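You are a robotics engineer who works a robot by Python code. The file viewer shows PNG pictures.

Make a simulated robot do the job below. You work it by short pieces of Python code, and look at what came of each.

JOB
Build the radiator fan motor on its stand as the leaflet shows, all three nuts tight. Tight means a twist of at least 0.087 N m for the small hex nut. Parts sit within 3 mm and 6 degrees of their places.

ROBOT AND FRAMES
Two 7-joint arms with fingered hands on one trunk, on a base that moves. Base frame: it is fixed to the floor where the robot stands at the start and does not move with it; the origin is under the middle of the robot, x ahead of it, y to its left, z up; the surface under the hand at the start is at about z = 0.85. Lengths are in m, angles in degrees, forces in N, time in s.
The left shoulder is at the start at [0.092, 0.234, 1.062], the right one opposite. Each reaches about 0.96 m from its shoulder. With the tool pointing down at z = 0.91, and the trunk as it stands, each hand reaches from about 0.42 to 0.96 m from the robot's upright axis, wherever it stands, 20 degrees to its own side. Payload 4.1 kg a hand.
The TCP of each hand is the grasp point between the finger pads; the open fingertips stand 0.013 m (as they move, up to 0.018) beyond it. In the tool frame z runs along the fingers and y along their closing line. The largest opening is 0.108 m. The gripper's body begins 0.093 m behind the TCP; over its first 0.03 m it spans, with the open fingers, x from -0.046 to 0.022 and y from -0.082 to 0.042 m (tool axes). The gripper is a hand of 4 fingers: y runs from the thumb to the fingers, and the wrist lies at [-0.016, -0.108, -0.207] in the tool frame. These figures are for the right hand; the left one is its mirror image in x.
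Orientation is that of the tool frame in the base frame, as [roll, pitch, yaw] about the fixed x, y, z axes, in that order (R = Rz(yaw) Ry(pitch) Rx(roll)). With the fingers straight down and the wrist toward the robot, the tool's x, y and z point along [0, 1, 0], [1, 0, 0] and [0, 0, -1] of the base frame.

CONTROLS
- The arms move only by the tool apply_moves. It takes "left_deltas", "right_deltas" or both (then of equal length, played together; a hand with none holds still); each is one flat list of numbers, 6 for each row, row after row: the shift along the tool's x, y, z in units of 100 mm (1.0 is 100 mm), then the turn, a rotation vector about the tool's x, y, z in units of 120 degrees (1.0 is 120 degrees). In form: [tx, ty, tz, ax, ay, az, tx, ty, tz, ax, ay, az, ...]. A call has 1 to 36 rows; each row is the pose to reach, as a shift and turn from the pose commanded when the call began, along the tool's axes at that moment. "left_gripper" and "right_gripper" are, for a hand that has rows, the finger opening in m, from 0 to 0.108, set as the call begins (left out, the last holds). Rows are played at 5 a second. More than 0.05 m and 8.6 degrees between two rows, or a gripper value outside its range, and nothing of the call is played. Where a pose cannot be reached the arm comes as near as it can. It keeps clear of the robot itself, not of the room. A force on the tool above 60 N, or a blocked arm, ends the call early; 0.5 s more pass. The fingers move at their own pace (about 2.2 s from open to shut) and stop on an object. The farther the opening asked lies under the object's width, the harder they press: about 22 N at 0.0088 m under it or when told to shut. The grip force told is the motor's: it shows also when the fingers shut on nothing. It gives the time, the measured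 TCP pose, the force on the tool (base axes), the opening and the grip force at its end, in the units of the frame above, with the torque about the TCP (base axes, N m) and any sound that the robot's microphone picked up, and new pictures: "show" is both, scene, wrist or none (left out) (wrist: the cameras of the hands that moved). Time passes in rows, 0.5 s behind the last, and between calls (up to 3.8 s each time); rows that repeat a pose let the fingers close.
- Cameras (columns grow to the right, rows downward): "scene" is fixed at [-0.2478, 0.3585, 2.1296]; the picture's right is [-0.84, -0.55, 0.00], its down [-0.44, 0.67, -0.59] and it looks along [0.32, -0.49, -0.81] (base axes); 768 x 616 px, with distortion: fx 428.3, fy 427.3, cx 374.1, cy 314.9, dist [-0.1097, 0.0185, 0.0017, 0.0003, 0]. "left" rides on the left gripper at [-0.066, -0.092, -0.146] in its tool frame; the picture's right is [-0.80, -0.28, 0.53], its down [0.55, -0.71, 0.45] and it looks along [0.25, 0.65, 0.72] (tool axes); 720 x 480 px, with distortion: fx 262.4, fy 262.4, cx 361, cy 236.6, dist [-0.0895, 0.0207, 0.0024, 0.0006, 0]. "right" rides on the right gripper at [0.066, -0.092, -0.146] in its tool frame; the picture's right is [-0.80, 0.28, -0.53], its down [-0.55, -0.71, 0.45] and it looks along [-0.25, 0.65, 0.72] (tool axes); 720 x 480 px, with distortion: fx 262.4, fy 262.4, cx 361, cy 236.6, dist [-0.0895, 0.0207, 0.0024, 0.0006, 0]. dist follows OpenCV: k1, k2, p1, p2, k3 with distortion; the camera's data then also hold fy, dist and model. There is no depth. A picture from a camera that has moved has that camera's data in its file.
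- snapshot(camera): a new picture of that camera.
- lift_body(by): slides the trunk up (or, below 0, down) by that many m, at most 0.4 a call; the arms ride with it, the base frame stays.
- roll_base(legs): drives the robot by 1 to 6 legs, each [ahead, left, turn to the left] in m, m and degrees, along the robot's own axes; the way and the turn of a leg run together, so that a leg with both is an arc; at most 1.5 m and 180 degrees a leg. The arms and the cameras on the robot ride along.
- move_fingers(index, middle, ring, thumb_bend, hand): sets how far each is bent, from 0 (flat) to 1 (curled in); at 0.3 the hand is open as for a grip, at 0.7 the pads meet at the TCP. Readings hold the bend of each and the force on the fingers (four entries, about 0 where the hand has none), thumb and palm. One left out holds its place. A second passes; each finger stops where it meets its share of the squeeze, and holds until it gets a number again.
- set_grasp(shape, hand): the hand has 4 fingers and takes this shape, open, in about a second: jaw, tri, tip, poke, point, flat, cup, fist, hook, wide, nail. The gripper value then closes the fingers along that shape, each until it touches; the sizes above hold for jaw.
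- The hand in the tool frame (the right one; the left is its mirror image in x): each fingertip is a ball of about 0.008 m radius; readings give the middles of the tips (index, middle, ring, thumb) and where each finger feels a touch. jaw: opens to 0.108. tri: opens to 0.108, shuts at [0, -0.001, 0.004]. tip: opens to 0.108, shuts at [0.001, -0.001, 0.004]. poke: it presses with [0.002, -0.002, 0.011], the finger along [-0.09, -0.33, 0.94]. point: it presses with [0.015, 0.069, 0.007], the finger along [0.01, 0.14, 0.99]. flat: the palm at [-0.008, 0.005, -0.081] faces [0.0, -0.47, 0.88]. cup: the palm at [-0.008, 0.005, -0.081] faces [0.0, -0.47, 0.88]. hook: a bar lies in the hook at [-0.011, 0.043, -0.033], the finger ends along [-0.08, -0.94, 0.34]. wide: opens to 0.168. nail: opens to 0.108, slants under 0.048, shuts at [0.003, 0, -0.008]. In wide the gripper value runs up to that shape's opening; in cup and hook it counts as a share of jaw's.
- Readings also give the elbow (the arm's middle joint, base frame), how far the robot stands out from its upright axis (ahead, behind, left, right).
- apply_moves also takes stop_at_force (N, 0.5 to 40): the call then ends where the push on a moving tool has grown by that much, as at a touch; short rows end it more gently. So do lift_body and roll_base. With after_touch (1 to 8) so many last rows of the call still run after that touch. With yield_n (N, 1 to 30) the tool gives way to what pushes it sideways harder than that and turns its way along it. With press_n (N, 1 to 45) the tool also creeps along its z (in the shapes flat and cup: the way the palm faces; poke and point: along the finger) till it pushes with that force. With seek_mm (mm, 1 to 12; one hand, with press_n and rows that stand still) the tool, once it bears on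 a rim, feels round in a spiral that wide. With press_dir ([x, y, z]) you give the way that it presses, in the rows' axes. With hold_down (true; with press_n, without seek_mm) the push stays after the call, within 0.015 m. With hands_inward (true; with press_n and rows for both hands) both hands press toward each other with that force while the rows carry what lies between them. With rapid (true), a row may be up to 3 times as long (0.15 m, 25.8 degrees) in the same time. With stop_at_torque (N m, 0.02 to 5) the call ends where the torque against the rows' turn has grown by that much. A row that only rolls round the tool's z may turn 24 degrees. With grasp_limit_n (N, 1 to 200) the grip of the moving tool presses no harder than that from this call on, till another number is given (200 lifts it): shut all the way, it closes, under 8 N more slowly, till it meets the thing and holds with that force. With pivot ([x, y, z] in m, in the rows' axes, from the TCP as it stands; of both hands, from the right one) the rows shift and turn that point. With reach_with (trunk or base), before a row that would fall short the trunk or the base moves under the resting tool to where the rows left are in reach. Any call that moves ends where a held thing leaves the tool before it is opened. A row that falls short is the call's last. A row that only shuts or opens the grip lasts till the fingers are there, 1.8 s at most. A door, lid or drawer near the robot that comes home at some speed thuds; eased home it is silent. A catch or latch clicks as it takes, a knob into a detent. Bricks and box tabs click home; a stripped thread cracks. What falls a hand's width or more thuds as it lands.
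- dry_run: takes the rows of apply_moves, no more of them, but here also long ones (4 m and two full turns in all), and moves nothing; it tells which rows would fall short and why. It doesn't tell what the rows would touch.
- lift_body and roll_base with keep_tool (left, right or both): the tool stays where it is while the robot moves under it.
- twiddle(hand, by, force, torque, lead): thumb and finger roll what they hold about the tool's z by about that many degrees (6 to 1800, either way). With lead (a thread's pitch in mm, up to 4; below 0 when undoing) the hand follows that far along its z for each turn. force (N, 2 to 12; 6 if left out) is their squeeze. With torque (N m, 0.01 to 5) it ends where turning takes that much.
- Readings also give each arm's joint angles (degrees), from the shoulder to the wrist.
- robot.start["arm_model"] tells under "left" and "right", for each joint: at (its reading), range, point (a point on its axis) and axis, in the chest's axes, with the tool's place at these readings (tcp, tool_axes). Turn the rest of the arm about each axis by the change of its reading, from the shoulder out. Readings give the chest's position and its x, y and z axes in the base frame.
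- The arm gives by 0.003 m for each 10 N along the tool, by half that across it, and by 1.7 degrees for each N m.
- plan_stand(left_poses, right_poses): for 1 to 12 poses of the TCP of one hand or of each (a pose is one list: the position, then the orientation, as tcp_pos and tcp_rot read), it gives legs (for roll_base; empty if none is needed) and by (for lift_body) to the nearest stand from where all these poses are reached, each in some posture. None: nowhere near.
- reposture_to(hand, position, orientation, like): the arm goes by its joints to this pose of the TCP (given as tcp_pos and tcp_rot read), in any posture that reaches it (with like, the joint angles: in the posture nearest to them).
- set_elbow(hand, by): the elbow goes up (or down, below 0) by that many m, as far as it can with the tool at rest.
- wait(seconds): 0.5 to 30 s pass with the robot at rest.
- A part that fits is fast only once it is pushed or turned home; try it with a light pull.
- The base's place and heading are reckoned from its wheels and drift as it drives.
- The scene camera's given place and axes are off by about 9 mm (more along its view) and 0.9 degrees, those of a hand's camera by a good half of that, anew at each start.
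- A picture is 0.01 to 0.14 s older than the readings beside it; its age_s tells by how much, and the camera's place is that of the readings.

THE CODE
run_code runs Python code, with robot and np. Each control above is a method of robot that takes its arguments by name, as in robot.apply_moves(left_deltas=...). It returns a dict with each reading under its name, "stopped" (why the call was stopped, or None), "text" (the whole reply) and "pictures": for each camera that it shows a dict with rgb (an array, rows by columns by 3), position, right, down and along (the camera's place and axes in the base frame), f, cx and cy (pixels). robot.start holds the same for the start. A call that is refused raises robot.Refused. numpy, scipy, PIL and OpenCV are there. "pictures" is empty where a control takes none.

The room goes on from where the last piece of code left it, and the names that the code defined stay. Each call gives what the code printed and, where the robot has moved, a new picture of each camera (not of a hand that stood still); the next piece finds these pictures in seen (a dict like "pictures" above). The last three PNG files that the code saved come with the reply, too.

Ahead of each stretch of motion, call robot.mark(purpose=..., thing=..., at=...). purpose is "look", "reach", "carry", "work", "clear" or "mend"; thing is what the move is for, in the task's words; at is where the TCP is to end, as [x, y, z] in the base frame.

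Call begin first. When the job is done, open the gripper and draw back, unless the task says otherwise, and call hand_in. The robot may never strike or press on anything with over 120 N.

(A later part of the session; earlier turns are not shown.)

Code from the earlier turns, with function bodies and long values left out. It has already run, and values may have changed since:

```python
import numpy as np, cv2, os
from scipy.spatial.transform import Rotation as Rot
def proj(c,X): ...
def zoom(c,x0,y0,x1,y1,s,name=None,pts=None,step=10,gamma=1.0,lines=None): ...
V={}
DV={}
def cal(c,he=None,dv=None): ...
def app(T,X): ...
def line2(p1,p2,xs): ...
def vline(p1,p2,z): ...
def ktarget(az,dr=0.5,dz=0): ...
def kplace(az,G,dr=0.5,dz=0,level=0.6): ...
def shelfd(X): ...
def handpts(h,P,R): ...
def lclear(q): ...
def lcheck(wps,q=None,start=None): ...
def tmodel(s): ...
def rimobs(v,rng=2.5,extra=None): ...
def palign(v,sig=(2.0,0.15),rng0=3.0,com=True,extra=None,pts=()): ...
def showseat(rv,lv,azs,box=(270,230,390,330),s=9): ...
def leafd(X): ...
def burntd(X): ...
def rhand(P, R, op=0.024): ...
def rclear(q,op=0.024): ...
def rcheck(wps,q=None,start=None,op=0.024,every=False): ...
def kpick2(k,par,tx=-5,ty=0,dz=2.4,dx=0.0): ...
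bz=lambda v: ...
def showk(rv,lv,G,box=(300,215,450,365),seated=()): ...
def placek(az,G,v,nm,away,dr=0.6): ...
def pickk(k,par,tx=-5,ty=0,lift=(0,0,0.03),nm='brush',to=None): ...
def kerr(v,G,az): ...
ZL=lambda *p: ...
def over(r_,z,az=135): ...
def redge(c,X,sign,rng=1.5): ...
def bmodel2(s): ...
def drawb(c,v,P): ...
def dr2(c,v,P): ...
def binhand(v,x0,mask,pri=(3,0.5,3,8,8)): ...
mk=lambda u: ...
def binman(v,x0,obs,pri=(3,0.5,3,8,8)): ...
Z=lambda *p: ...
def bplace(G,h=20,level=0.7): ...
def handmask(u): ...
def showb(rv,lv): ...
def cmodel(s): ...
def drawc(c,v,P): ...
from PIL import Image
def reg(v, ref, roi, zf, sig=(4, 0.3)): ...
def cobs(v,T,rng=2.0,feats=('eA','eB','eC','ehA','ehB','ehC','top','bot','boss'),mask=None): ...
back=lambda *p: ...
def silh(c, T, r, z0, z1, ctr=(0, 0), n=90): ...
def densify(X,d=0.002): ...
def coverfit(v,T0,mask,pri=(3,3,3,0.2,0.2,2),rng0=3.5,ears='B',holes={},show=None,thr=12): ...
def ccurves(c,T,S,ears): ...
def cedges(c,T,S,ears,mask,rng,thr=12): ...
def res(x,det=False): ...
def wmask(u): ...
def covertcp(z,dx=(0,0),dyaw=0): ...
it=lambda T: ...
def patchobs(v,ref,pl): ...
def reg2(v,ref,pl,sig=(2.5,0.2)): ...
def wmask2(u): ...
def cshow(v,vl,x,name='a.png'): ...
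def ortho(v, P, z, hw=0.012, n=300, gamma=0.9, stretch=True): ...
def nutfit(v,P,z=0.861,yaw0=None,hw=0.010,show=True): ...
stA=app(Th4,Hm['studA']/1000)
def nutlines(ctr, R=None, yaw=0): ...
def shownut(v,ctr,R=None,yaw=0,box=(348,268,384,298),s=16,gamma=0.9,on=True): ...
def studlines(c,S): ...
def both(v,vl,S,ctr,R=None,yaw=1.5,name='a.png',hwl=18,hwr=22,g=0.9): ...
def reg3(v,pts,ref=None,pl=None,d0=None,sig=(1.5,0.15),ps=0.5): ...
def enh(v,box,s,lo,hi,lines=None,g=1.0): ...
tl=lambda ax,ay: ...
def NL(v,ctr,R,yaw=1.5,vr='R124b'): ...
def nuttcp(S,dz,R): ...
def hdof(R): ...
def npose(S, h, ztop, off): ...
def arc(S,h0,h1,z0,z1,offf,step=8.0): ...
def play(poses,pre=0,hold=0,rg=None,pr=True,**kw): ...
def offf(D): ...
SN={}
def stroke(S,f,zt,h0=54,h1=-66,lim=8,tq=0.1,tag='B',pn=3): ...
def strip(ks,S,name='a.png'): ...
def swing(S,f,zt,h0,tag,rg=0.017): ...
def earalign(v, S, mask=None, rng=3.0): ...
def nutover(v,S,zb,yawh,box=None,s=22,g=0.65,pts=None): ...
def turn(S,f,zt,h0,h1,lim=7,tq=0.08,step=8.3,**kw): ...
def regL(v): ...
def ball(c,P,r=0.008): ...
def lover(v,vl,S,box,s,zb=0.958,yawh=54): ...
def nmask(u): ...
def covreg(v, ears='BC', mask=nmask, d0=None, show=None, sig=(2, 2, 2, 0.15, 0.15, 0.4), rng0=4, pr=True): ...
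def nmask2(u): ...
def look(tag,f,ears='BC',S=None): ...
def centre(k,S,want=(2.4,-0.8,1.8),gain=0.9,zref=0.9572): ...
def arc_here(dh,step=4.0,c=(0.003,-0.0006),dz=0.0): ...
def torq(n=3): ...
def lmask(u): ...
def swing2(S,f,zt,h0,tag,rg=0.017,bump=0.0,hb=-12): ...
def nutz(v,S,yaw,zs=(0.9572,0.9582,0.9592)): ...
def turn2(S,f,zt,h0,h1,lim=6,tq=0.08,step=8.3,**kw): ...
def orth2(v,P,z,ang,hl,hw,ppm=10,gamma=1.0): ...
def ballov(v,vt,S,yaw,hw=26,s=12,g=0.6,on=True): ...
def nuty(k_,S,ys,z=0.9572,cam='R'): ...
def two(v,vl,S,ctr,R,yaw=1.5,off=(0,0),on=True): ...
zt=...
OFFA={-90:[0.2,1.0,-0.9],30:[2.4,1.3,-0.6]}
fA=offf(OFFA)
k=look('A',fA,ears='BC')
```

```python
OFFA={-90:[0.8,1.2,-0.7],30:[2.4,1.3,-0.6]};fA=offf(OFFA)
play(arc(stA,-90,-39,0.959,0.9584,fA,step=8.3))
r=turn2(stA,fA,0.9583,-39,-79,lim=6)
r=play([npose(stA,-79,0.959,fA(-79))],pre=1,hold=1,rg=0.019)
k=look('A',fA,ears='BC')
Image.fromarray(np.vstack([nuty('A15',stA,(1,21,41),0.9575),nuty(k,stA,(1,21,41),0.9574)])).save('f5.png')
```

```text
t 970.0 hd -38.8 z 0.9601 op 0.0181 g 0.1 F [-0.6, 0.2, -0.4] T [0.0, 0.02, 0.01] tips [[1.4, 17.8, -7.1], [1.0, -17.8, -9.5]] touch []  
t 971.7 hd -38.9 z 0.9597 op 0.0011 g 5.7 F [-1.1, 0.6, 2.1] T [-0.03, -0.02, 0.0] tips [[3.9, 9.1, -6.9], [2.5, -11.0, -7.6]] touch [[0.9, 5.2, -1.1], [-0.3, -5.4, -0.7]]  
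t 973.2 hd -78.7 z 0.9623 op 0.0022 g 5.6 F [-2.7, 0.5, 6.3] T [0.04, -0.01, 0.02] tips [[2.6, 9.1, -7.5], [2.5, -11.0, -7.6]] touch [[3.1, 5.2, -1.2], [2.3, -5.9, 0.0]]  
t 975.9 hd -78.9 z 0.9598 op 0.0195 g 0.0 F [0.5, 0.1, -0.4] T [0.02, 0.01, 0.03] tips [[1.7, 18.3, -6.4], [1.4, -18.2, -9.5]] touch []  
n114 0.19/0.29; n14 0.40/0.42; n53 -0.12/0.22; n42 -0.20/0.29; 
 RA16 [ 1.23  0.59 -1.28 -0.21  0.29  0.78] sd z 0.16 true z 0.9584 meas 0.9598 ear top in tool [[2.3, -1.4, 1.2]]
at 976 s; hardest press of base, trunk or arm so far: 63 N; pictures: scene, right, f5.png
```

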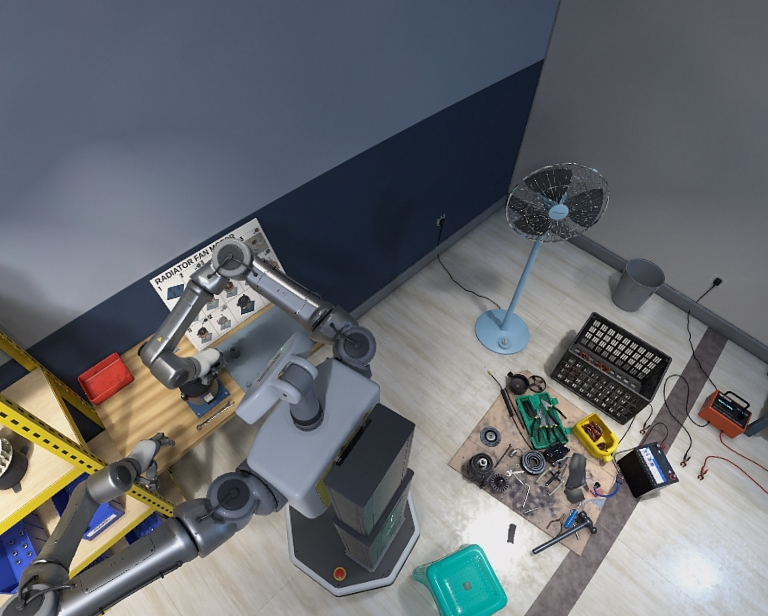

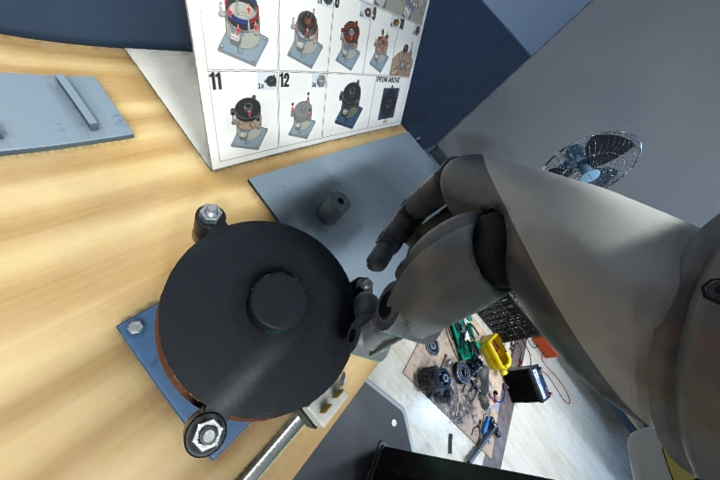

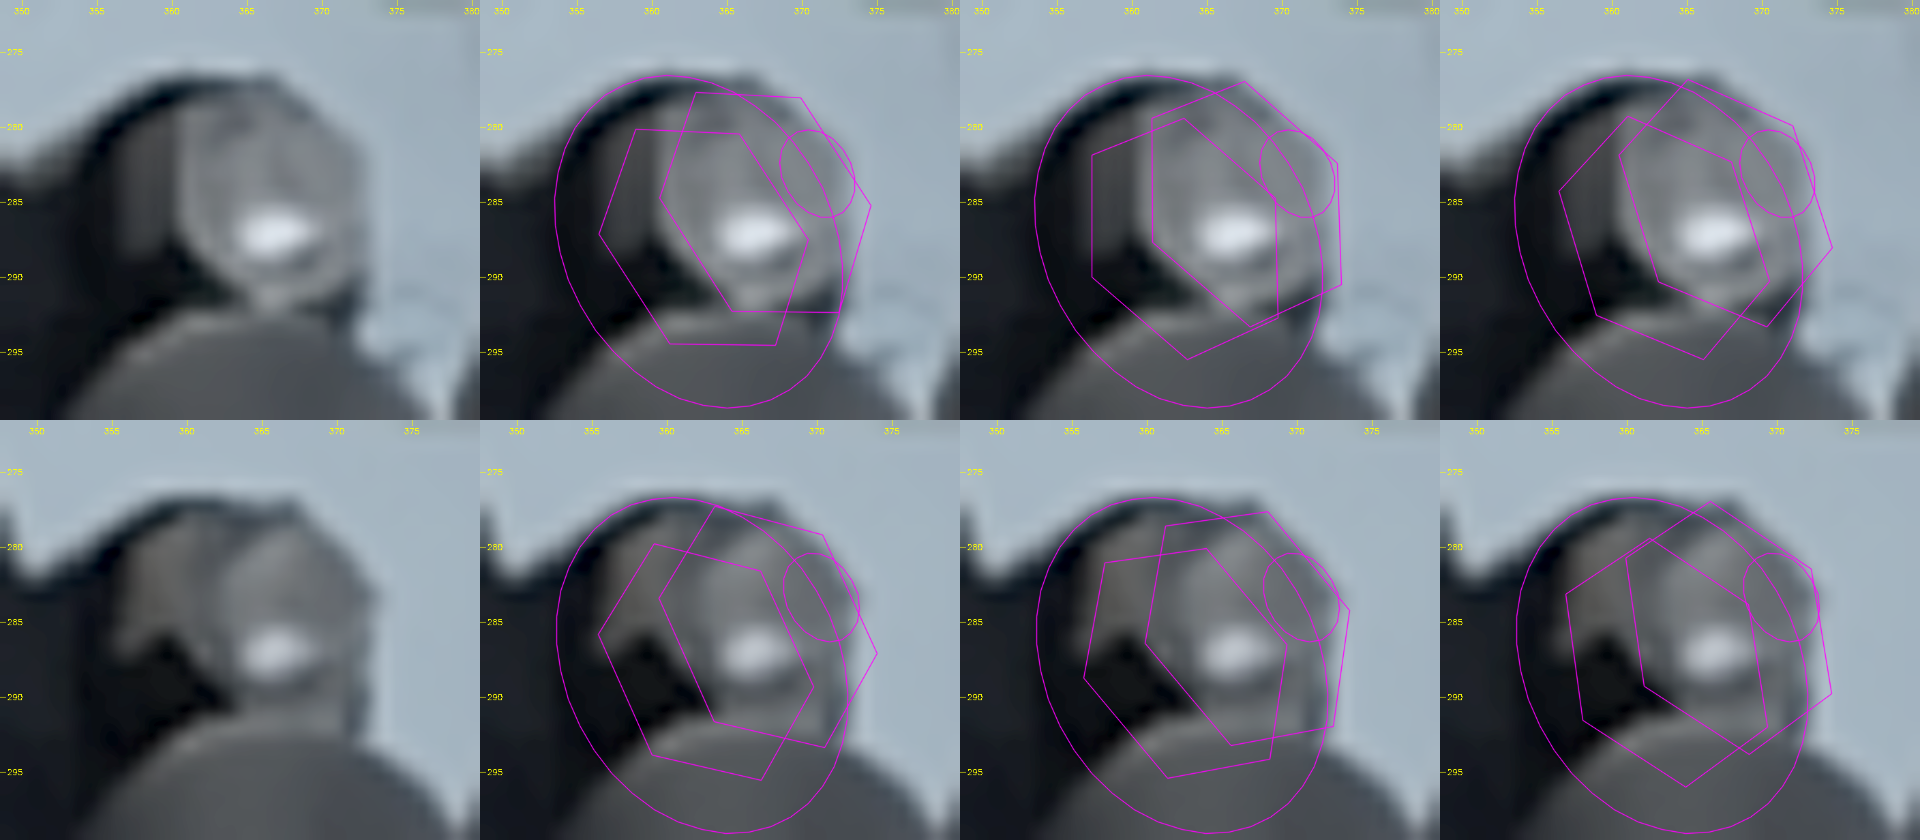

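```python
ringc=np.array([0.491,0.241,0.857]);jawc=np.array([0.463,0.125,0.854])
def cand(P,mindist=0.0):
    out=[]
    for v in V:
        try:
            c=cal(v);d=P-c['position'];z=d@c['along']
            if z<0.03: continue
            u=proj(c,P);H,W=V[v]['rgb'].shape[:2]
            if 15<u[0]<W-15 and 15<u[1]<H-15 and np.degrees(np.arccos(z/np.linalg.norm(d)))<60:
                u2=proj(c,P+np.cross(d,[0.3,0.2,1])/np.linalg.norm(np.cross(d,[0.3,0.2,1]))*0.001)
                out.append((round(float(np.linalg.norm(u2-u)),2),v,int(np.degrees(np.arctan2(-d[1],-d[0]))),int(np.degrees(np.arcsin(-d[2]/np.linalg.norm(d)))),u.astype(int).tolist()))
        except Exception as e: pass
    return sorted(out,reverse=True)
cr=cand(ringc);print(len(cr))
for c_ in cr[:150:3]: print(c_)
```

```text
331
(2.45, 'R120', -113, 32, [75, 29])
(2.2, 'R26r', 173, 83, [155, 338])
(2.14, 'R123', -113, 34, [84, 52])
(1.94, 'R24', -164, 83, [162, 335])
(1.61, 'R119', -113, 42, [98, 107])
(1.5, 'RC11', -83, 62, [131, 233])
(1.49, 'RC10', -83, 62, [131, 233])
(1.48, 'RC7', -83, 62, [131, 235])
(1.47, 'RC5', -83, 62, [132, 236])
(1.46, 'RC4', -83, 62, [133, 236])
(1.46, 'R19', -126, 32, [179, 57])
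(1.41, 'R93', -106, 64, [146, 257])
(1.39, 'R106', -128, 71, [165, 286])
(1.33, 'R95', -105, 65, [143, 260])
(1.29, 'R117', -127, 70, [199, 269])
(1.25, 'RB14', 110, 77, [256, 371])
(1.22, 'R127', 167, 78, [238, 345])
(1.21, 'R100', -140, 69, [219, 289])
(1.18, 'R134', 46, 67, [309, 391])
(1.17, 'L1', -22, 81, [524, 439])
(1.16, 'R155', -126, 58, [201, 198])
(1.16, 'R115', -125, 71, [199, 280])
(1.15, 'R114', -125, 72, [194, 284])
(1.14, 'R154', -126, 58, [200, 201])
(1.13, 'RA9', -121, 57, [207, 207])
(1.13, 'RA5', -122, 57, [208, 208])
(1.13, 'RA14', -122, 57, [209, 206])
(1.13, 'RA11', -122, 57, [209, 207])
(1.13, 'R136', -127, 69, [248, 289])
(1.12, 'RB7', -127, 69, [248, 288])
(1.12, 'RB4', -127, 70, [246, 290])
(1.12, 'RB10', -127, 69, [247, 288])
(1.12, 'RA6', -122, 57, [208, 208])
(1.12, 'R101', -138, 71, [210, 297])
(1.09, 'RB12', -117, 67, [251, 279])
(1.08, 'R129', 16, 60, [348, 365])
(1.07, 'R46', -100, 61, [230, 262])
(1.02, 'L79', 106, 76, [515, 308])
(1.02, 'L76', 166, 66, [414, 333])
(1.01, 'L72', 107, 76, [515, 309])
(1.01, 'L69', 107, 76, [515, 308])
(0.98, 'R43r', -52, 48, [384, 350])
(0.95, 'R9', -108, 35, [161, 68])
(0.95, 'R6', -108, 35, [161, 68])
(0.95, 'R3', -108, 35, [161, 68])
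(0.95, 'R1', -108, 34, [161, 68])
(0.88, 'L0', -46, 83, [532, 427])
(0.86, 'LC9', 127, 42, [389, 184])
(0.86, 'LC6', 127, 42, [389, 184])
(0.86, 'LC3', 127, 42, [389, 184])
at 976 s; hardest press of base, trunk or arm so far: 63 N; pictures: none, as the robot has not moved
```

```python
def crop(v,P,mm=16,n=400,g=0.9,lines=None):
    c=cal(v);u=proj(c,P);d=P-c['position'];e=np.cross(d,[0.3,0.2,1]);s=np.linalg.norm(proj(c,P+e/np.linalg.norm(e)*0.001)-u);hw=int(max(mm*s,8));u=u.astype(int)
    im=zoom(V[v],u[0]-hw,u[1]-hw,u[0]+hw,u[1]+hw,max(1,int(round(n/2/hw))),gamma=g,step=10,lines=[proj(c,X) for X in lines] if lines is not None else None)
    im=cv2.resize(im,(n,n));cv2.putText(im,v,(50,n-10),0,0.6,(0,0,255),2);return im
print([c_ for c_ in cr if c_[3]<45][:30])
vs=['R120','R123','R26r','R119','RC11','R19','R106','RB14','R134','R129','R43r','LC9','RC19','R9','L76','R127']
Image.fromarray(np.vstack([np.hstack([crop(v,ringc) for v in vs[i:i+4]]) for i in range(0,16,4)])).save('g1.png')
```

```text
[(2.45, 'R120', -113, 32, [75, 29]), (2.14, 'R123', -113, 34, [84, 52]), (2.02, 'L13', 161, 39, [520, 367]), (1.97, 'L12', 162, 44, [539, 361]), (1.61, 'R119', -113, 42, [98, 107]), (1.46, 'R19', -126, 32, [179, 57]), (1.37, 'R20', -126, 35, [176, 74]), (1.29, 'R18', -126, 36, [180, 84]), (0.95, 'R9', -108, 35, [161, 68]), (0.95, 'R8', -108, 35, [161, 68]), (0.95, 'R7', -108, 35, [161, 68]), (0.95, 'R6', -108, 35, [161, 68]), (0.95, 'R5', -108, 35, [161, 68]), (0.95, 'R4', -108, 35, [161, 68]), (0.95, 'R3', -108, 35, [161, 68]), (0.95, 'R2', -108, 35, [160, 69]), (0.95, 'R10', -108, 34, [161, 68]), (0.95, 'R1', -108, 34, [161, 68]), (0.86, 'LC9', 127, 42, [389, 184]), (0.86, 'LC8', 127, 42, [389, 184]), (0.86, 'LC7', 127, 42, [389, 184]), (0.86, 'LC6', 127, 42, [389, 184]),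 (0.86, 'LC5', 127, 42, [389, 184]), (0.86, 'LC4', 127, 42, [389, 184]), (0.86, 'LC3', 127, 42, [389, 184]), (0.86, 'LC21', 127, 42, [389, 184]), (0.86, 'LC20', 127, 42, [389, 184]), (0.86, 'LC2', 127, 42, [389, 184]), (0.86, 'LC19', 127, 42, [389, 184]), (0.86, 'LC18', 127, 42, [389, 184])]
at 976 s; hardest press of base, trunk or arm so far: 63 N; pictures: g1.png
```

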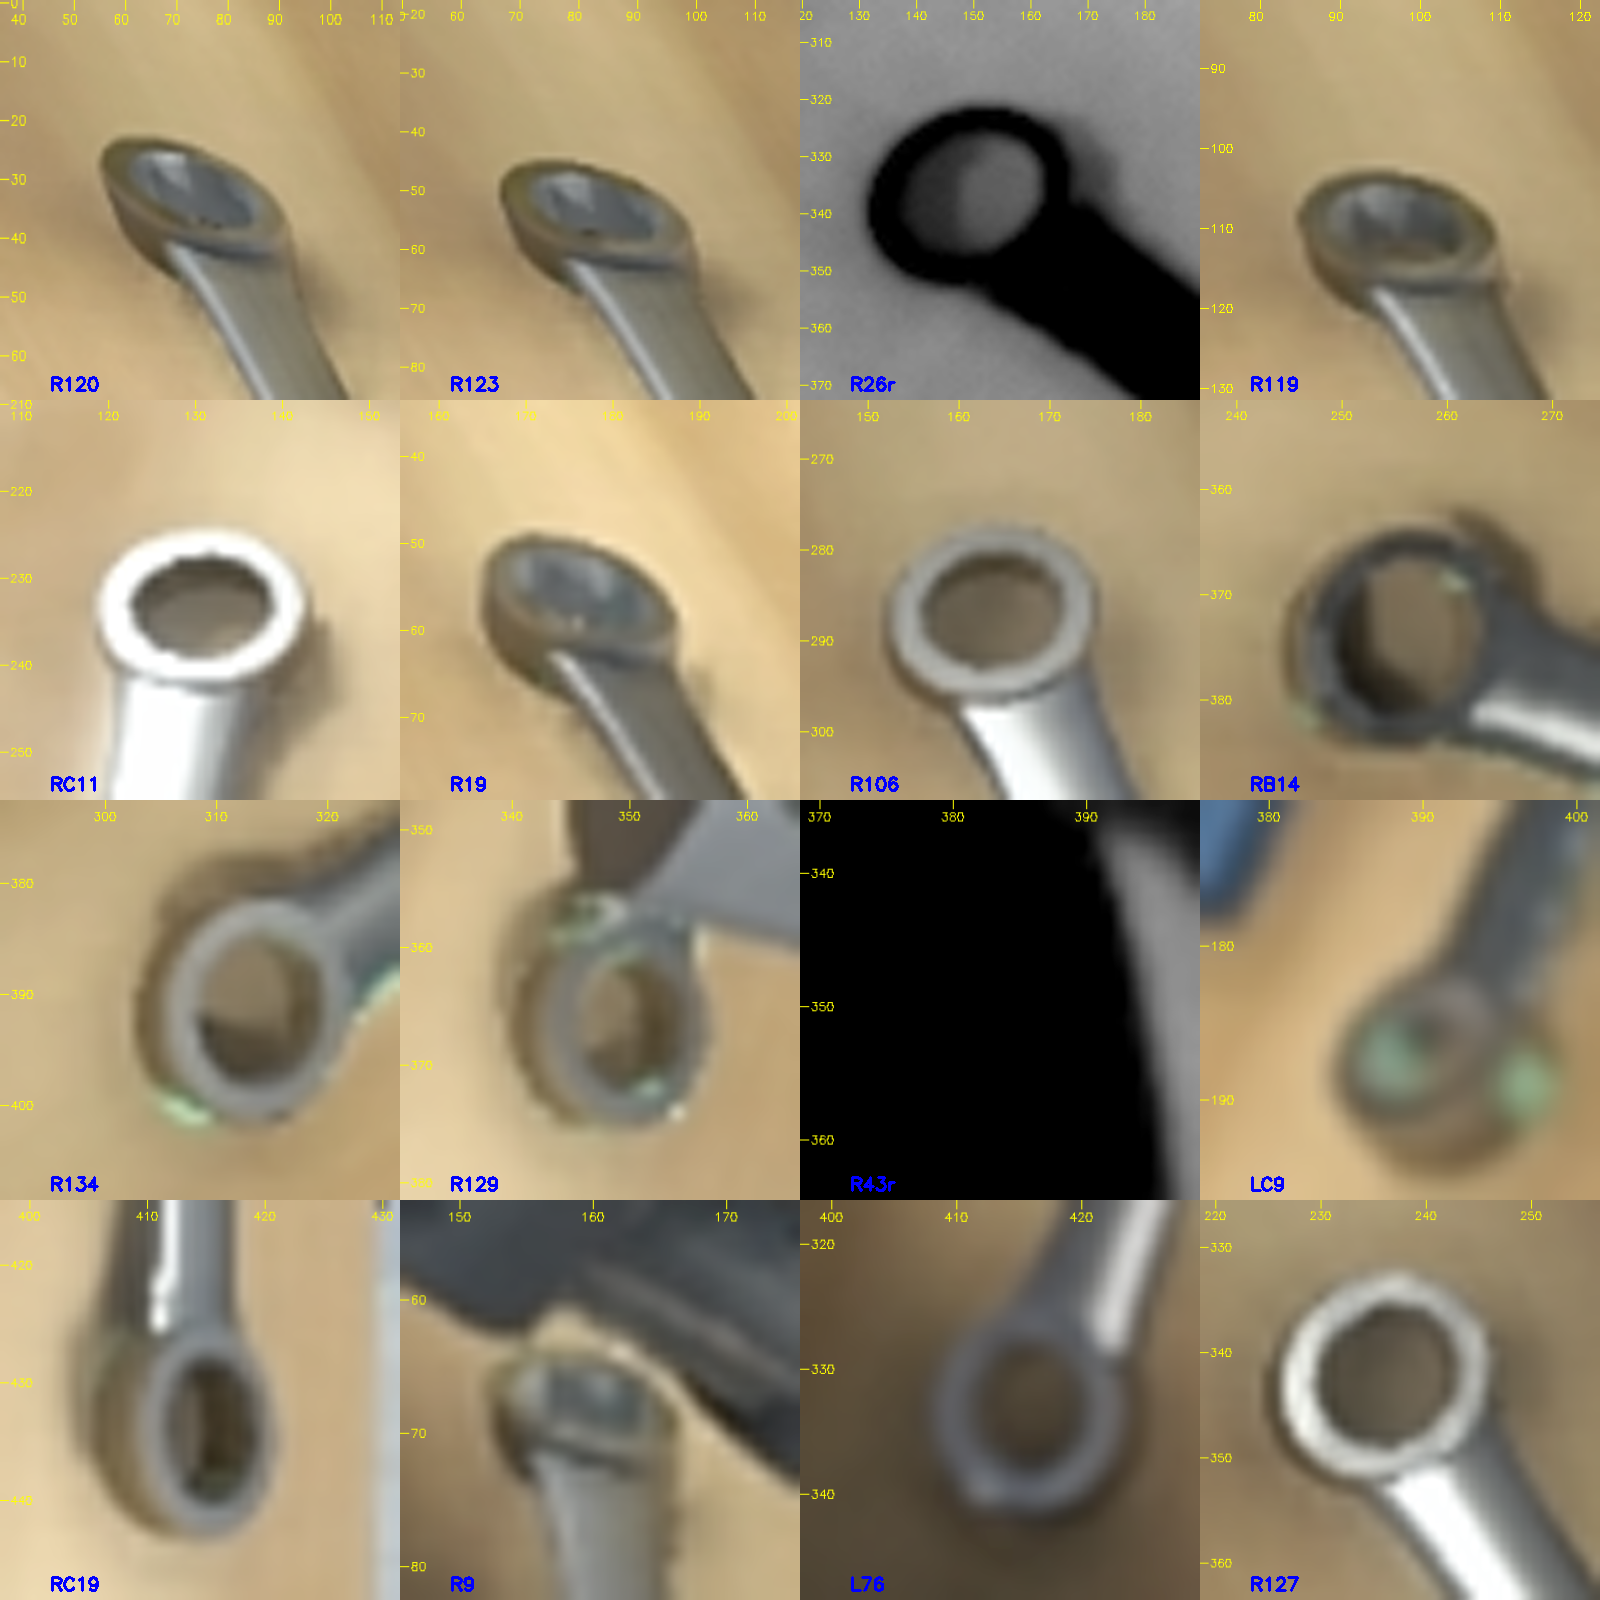

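```python
WP=dict(ur=0.0600,zr=0.0047,Ro=0.008,Ri=0.0055,Hr=0.0068,th=15,zh=0.0026,th_h=0.0034,uj=-0.063,wj=-0.0012,ja=15,tj=0.0046)
def wlines(W=WP):
    t=np.linspace(0,2*np.pi,37);Q=Rot.from_euler('y',-W['th'],degrees=True).as_matrix();c=np.array([W['ur'],0,W['zr']])
    cir=lambda r,z:c+np.c_[r*np.cos(t),r*np.sin(t),z+0*t]@Q.T
    L=[cir(W['Ro'],W['Hr']/2),cir(W['Ri'],W['Hr']/2),cir(W['Ro'],-W['Hr']/2)]
    us=np.array([-52,-45,-35,0,40,52])/1000;ws=np.array([7.0,5.6,4.8,4.3,4.0,4.6])/1000
    for s in (1,-1): L.append(np.c_[us,s*ws,0*us+W['zh']])
    J=Rot.from_euler('z',W['ja'],degrees=True).as_matrix();j=np.array([[-8.7,5.1],[2.9,5.1],[5.9,0],[2.9,-5.1],[-8.7,-5.1]])/1000
    L.append(np.array([W['uj'],W['wj'],0])+np.c_[j,np.full(5,W['tj'])]@J.T)
    return L
TW=(np.array([0.4763,0.1835,0.8515]),Rot.from_euler('z',77.0,degrees=True).as_matrix())
def wview(vs,P,mm=16,T=None,W=WP,name='g2.png',nc=4):
    T=T or TW;L=[app(T,X) for X in wlines(W)];Pw=app(T,np.array(P))
    Image.fromarray(np.vstack([np.hstack([crop(v,Pw,mm,lines=L) for v in vs[i:i+nc]]) for i in range(0,len(vs),nc)])).save(name)
wview(['R120','R123','R119','RC11','R19','R106','RB14','R134','R129','RC19','R127','RA14'],[0.06,0,0.005])
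```

```text
at 976 s; hardest press of base, trunk or arm so far: 63 N; pictures: g2.png
```

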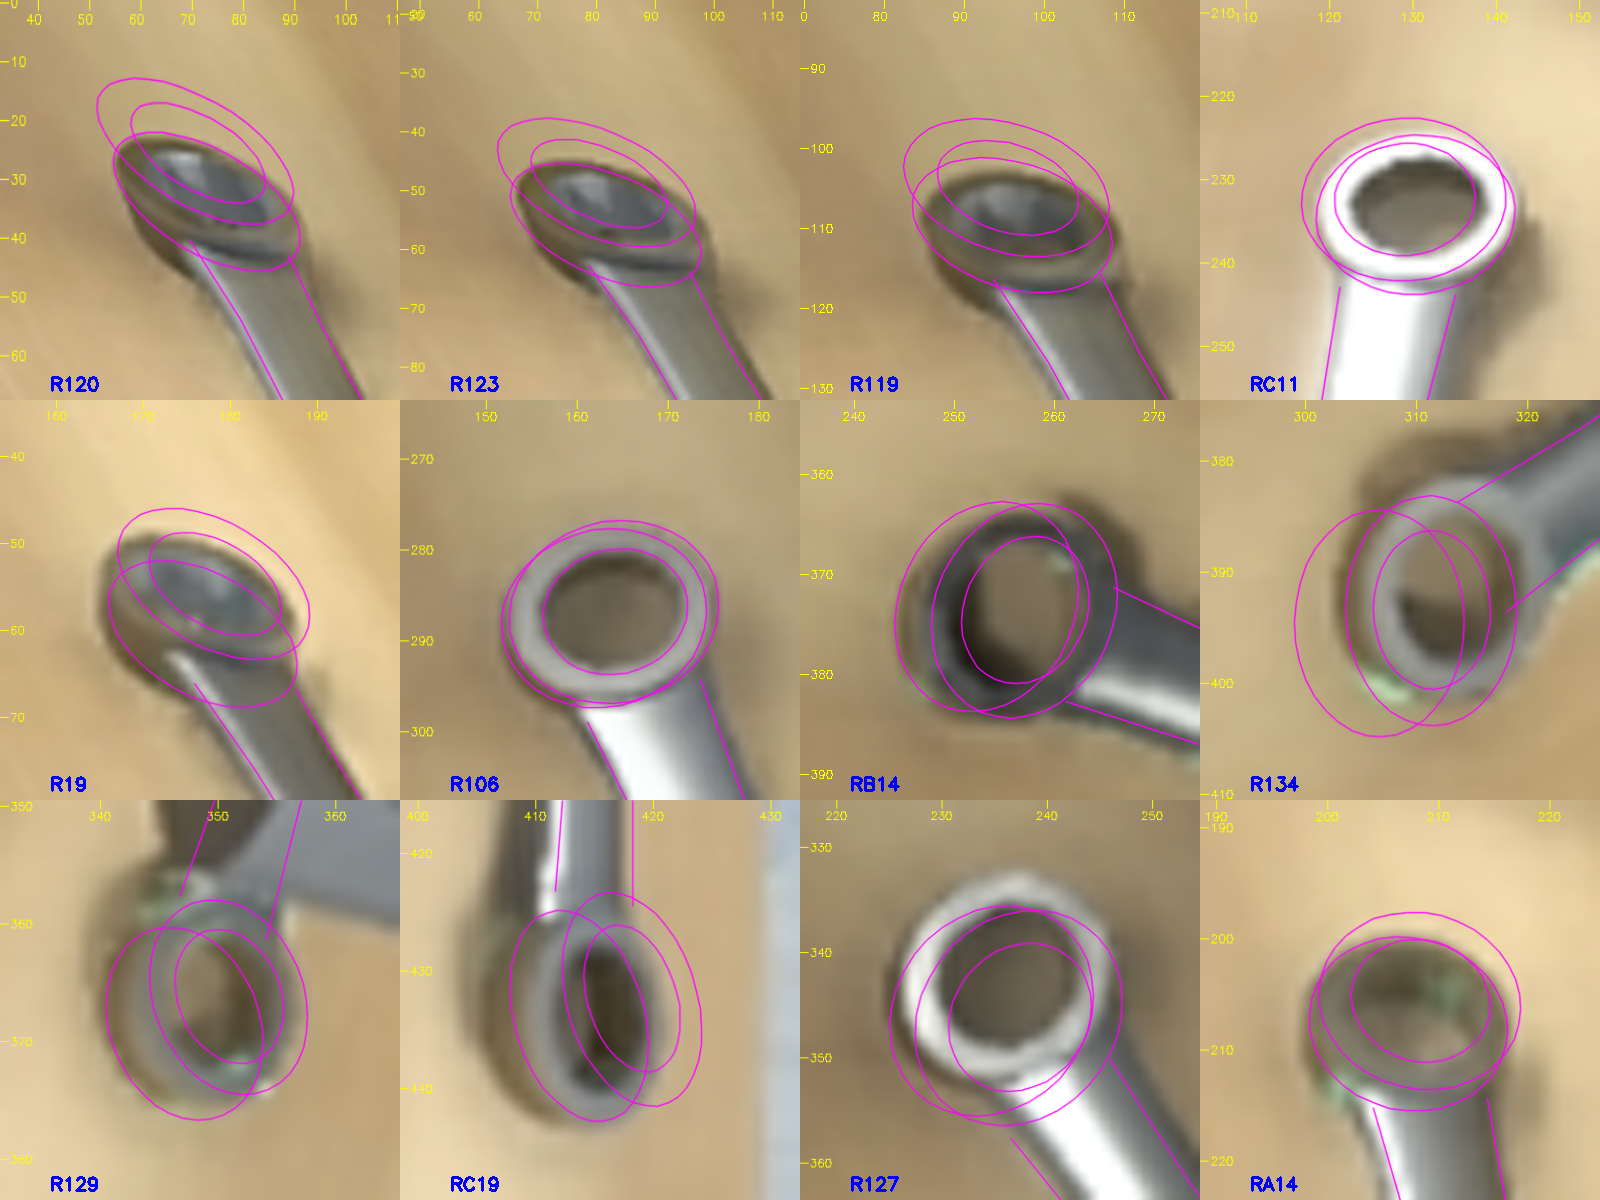

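```python
WP.update(th=0,Hr=0.006,zr=0.003,Ro=0.0076,Ri=0.0053,ur=0.0598,zh=0.003)
wview(['R120','R123','R119','RC11','R19','R106','RB14','R134','R129','RC19','R127','RA14'],[0.06,0,0.005],name='g3.png')
cj=cand(jawc);print(cj[:40])
wview(['R121','R120','R122','R119','RC11','R19','R106','RB15','R153','RA14','R145','R152'],[-0.063,0,0.003],mm=18,name='g4.png')
```

```text
[(2.08, 'R122', -123, 47, [155, 148]), (2.08, 'R121', -123, 47, [155, 147]), (2.06, 'R22', -148, 48, [193, 421]), (2.04, 'RC12', -10, 79, [94, 408]), (2.03, 'RC13', -11, 79, [94, 404]), (2.02, 'RC3', -12, 79, [93, 404]), (2.02, 'L9', -178, 70, [515, 410]), (2.01, 'RC11', -13, 80, [97, 404]), (2.01, 'RC10', -13, 80, [96, 403]), (2.0, 'RC8', -12, 80, [97, 405]), (2.0, 'RC7', -12, 79, [95, 404]), (2.0, 'RC6', -12, 79, [95, 404]), (1.99, 'RC2', -12, 79, [96, 404]), (1.99, 'RC1', -12, 79, [95, 404]), (1.98, 'RC9', -12, 80, [98, 404]), (1.98, 'RC5', -12, 79, [96, 404]), (1.97, 'RC4', -12, 79, [96, 404]), (1.95, 'R23', -148, 49, [199, 425]), (1.91, 'R120', -122, 50, [154, 166]), (1.89, 'R146', -14, 80, [101, 400]), (1.84, 'R11', -108, 44, [107, 127]), (1.82, 'R145', -13, 80, [103, 401]), (1.8, 'R21', -150, 50, [198, 428]), (1.78, 'R26r', 86, 56, [311, 450]), (1.78, 'R26', 86, 56, [311, 450]), (1.78, 'R144', -12, 80, [105, 402]), (1.78, 'R123', -123, 53, [157, 181]), (1.77, 'R25', 86, 57, [308, 449]), (1.73, 'R16', 83, 60, [341, 448]), (1.7, 'R15', 83, 60, [340, 447]), (1.69, 'R47', -48, 87, [135, 406]), (1.67, 'RB8', 118, 78, [215, 450]), (1.67, 'R136', 118, 77, [221, 453]), (1.67, 'R135', 120, 77, [223, 453]), (1.65, 'RB7', 119, 77, [220, 450]), (1.65, 'RB6', 119, 78, [218, 451]), (1.65, 'RB5', 118, 77, [219, 453]), (1.65, 'RB3', 118, 77, [220, 453]), (1.65, 'RB2', 116, 77, [218, 453]), (1.65, 'RB10', 119, 77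, [220, 450])]
at 976 s; hardest press of base, trunk or arm so far: 63 N; pictures: g3.png, g4.png
```

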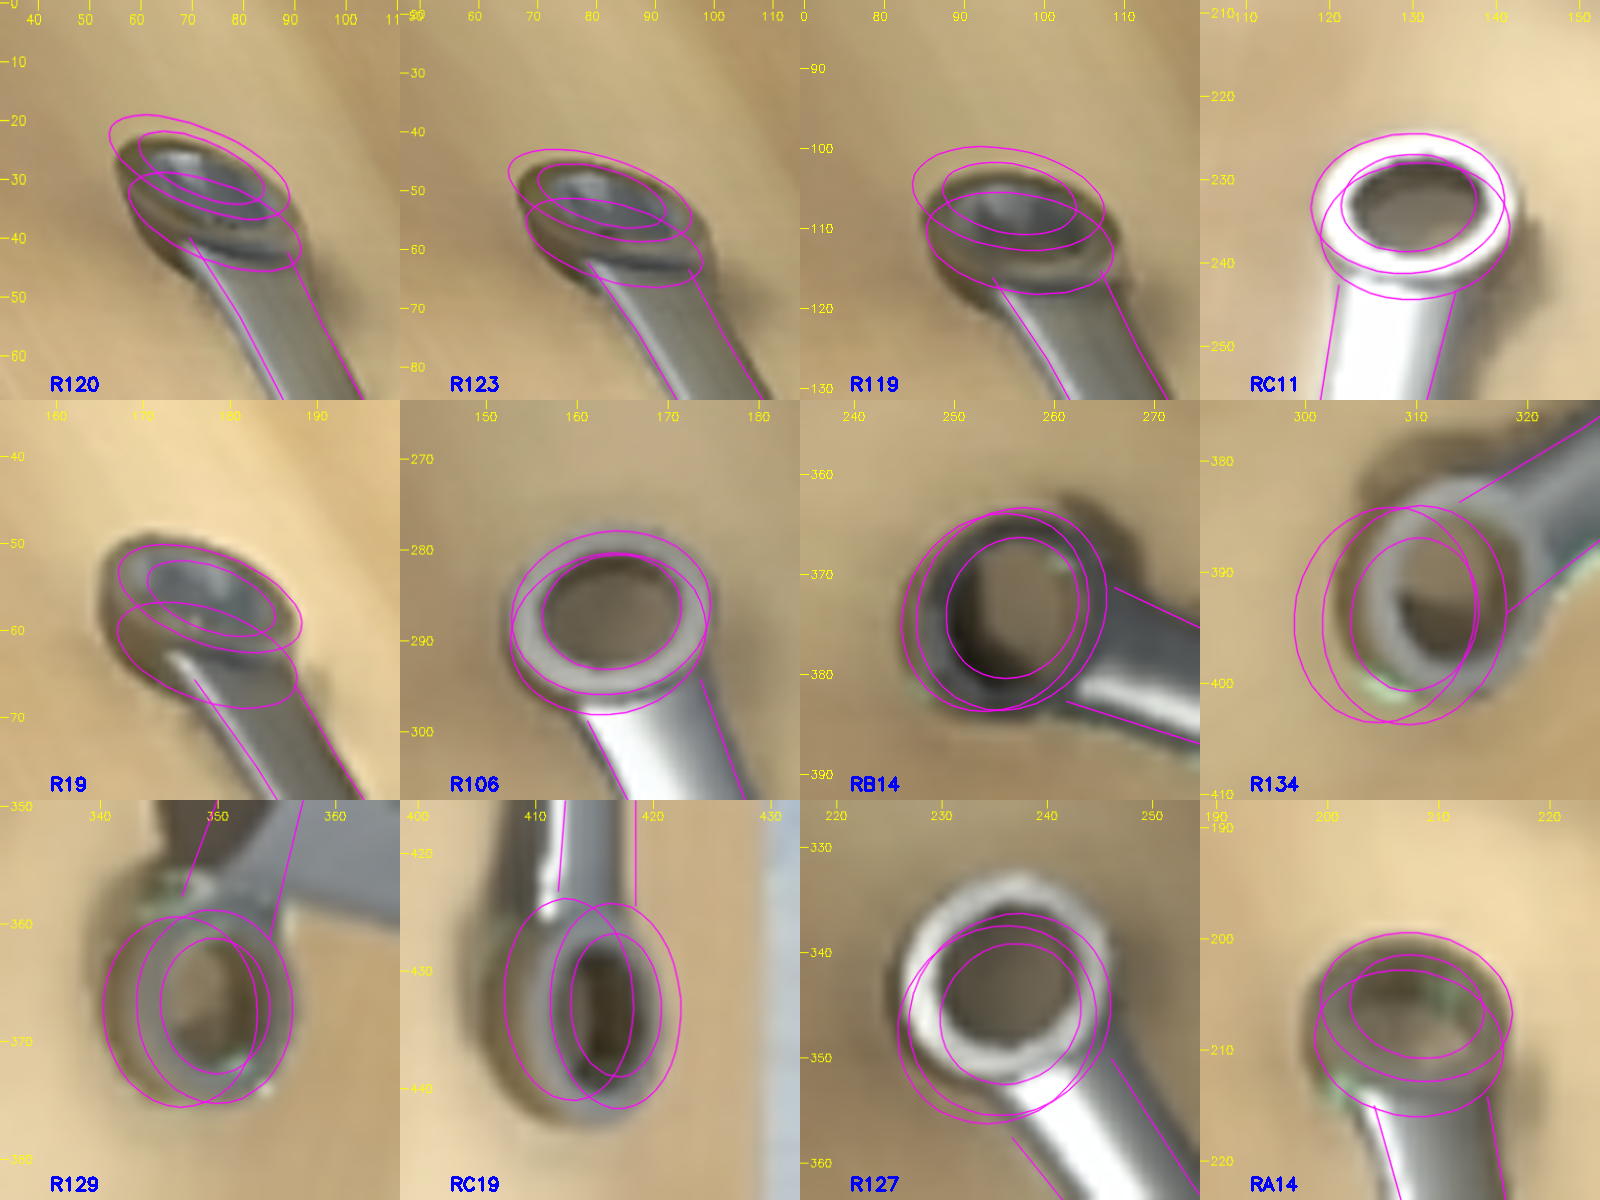

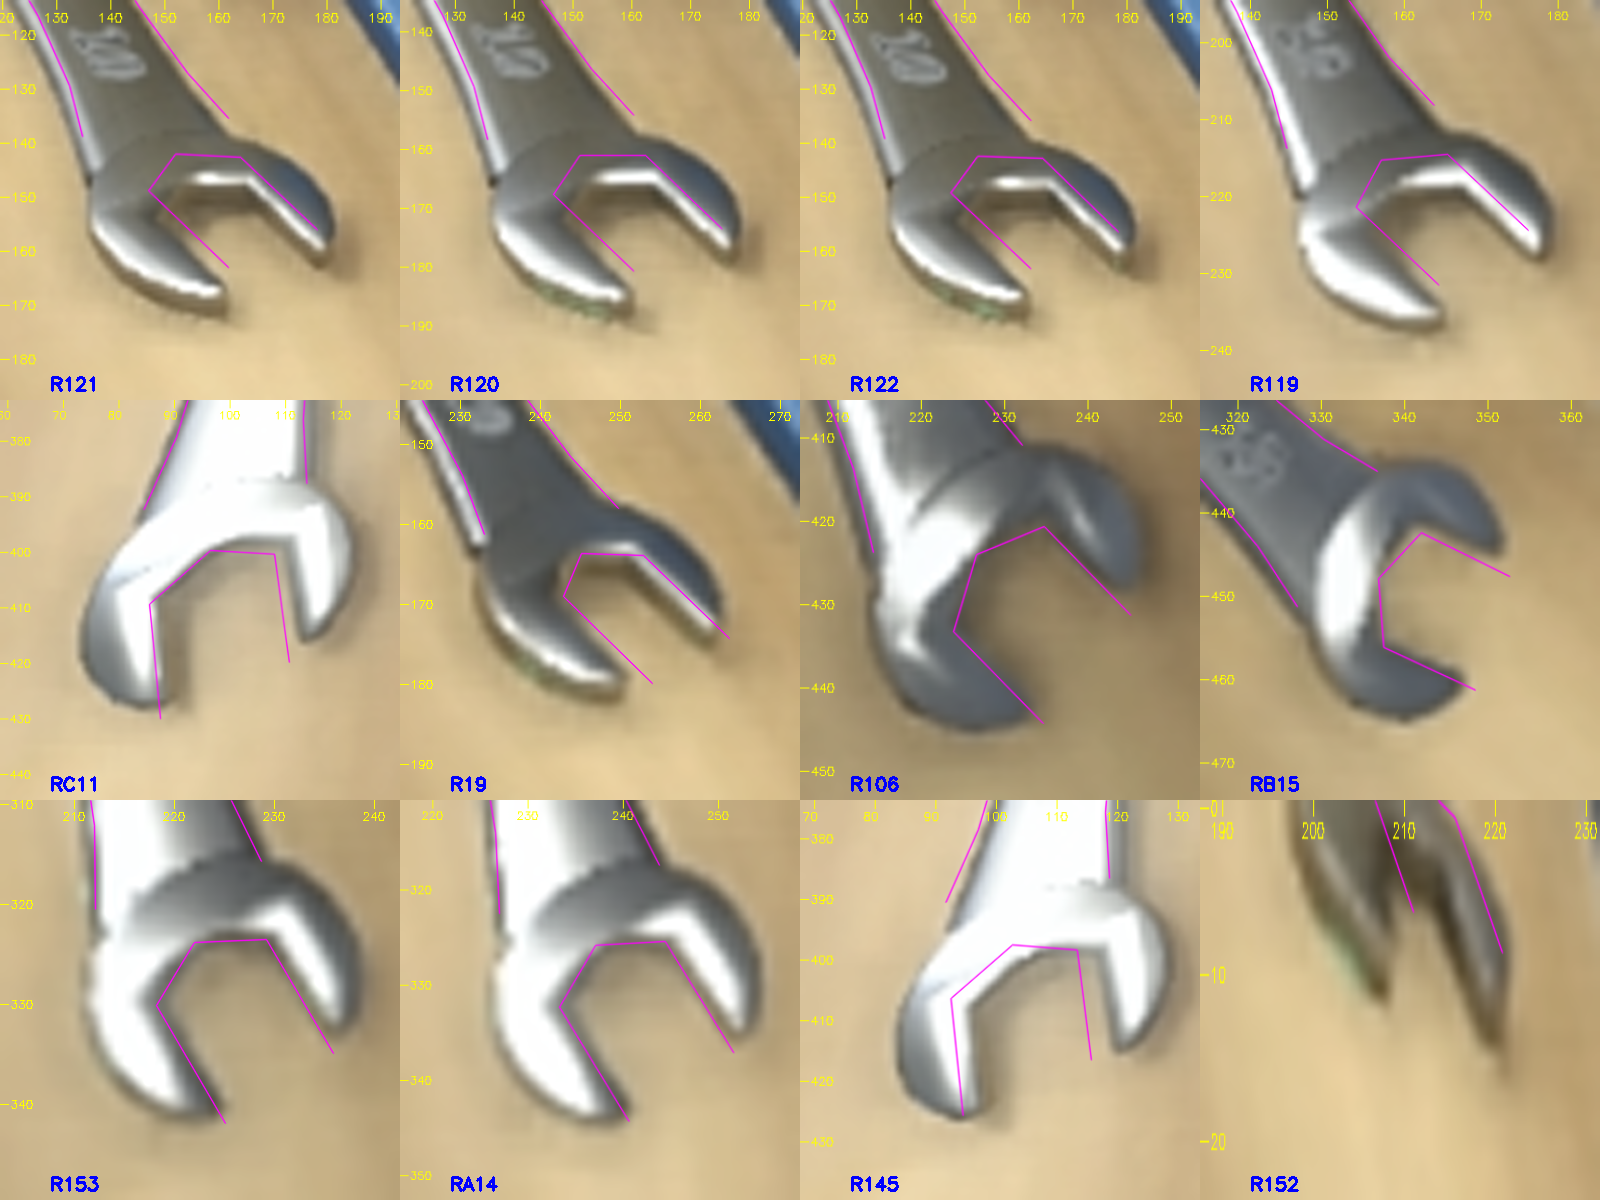

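```python
Pj=app(TW,np.array([-0.064,-0.0015,0]));Pr=app(TW,np.array([0.06,0,0]))
rows=[np.hstack([orth2(v,Pj,0.8535,92,13,13,18,gamma=1.3) for v in vs]) for vs in (('RC11','R47','RB8','L9'),('R136','R121','R106','R26'))]
rows.append(np.hstack([orth2(v,Pr,0.856,77,13,13,18,gamma=1.3) for v in ('R24','R26','RC11','R127')]))
Image.fromarray(np.vstack(rows)).save('g5.png')
```

```text
at 976 s; hardest press of base, trunk or arm so far: 63 N; pictures: g5.png
```

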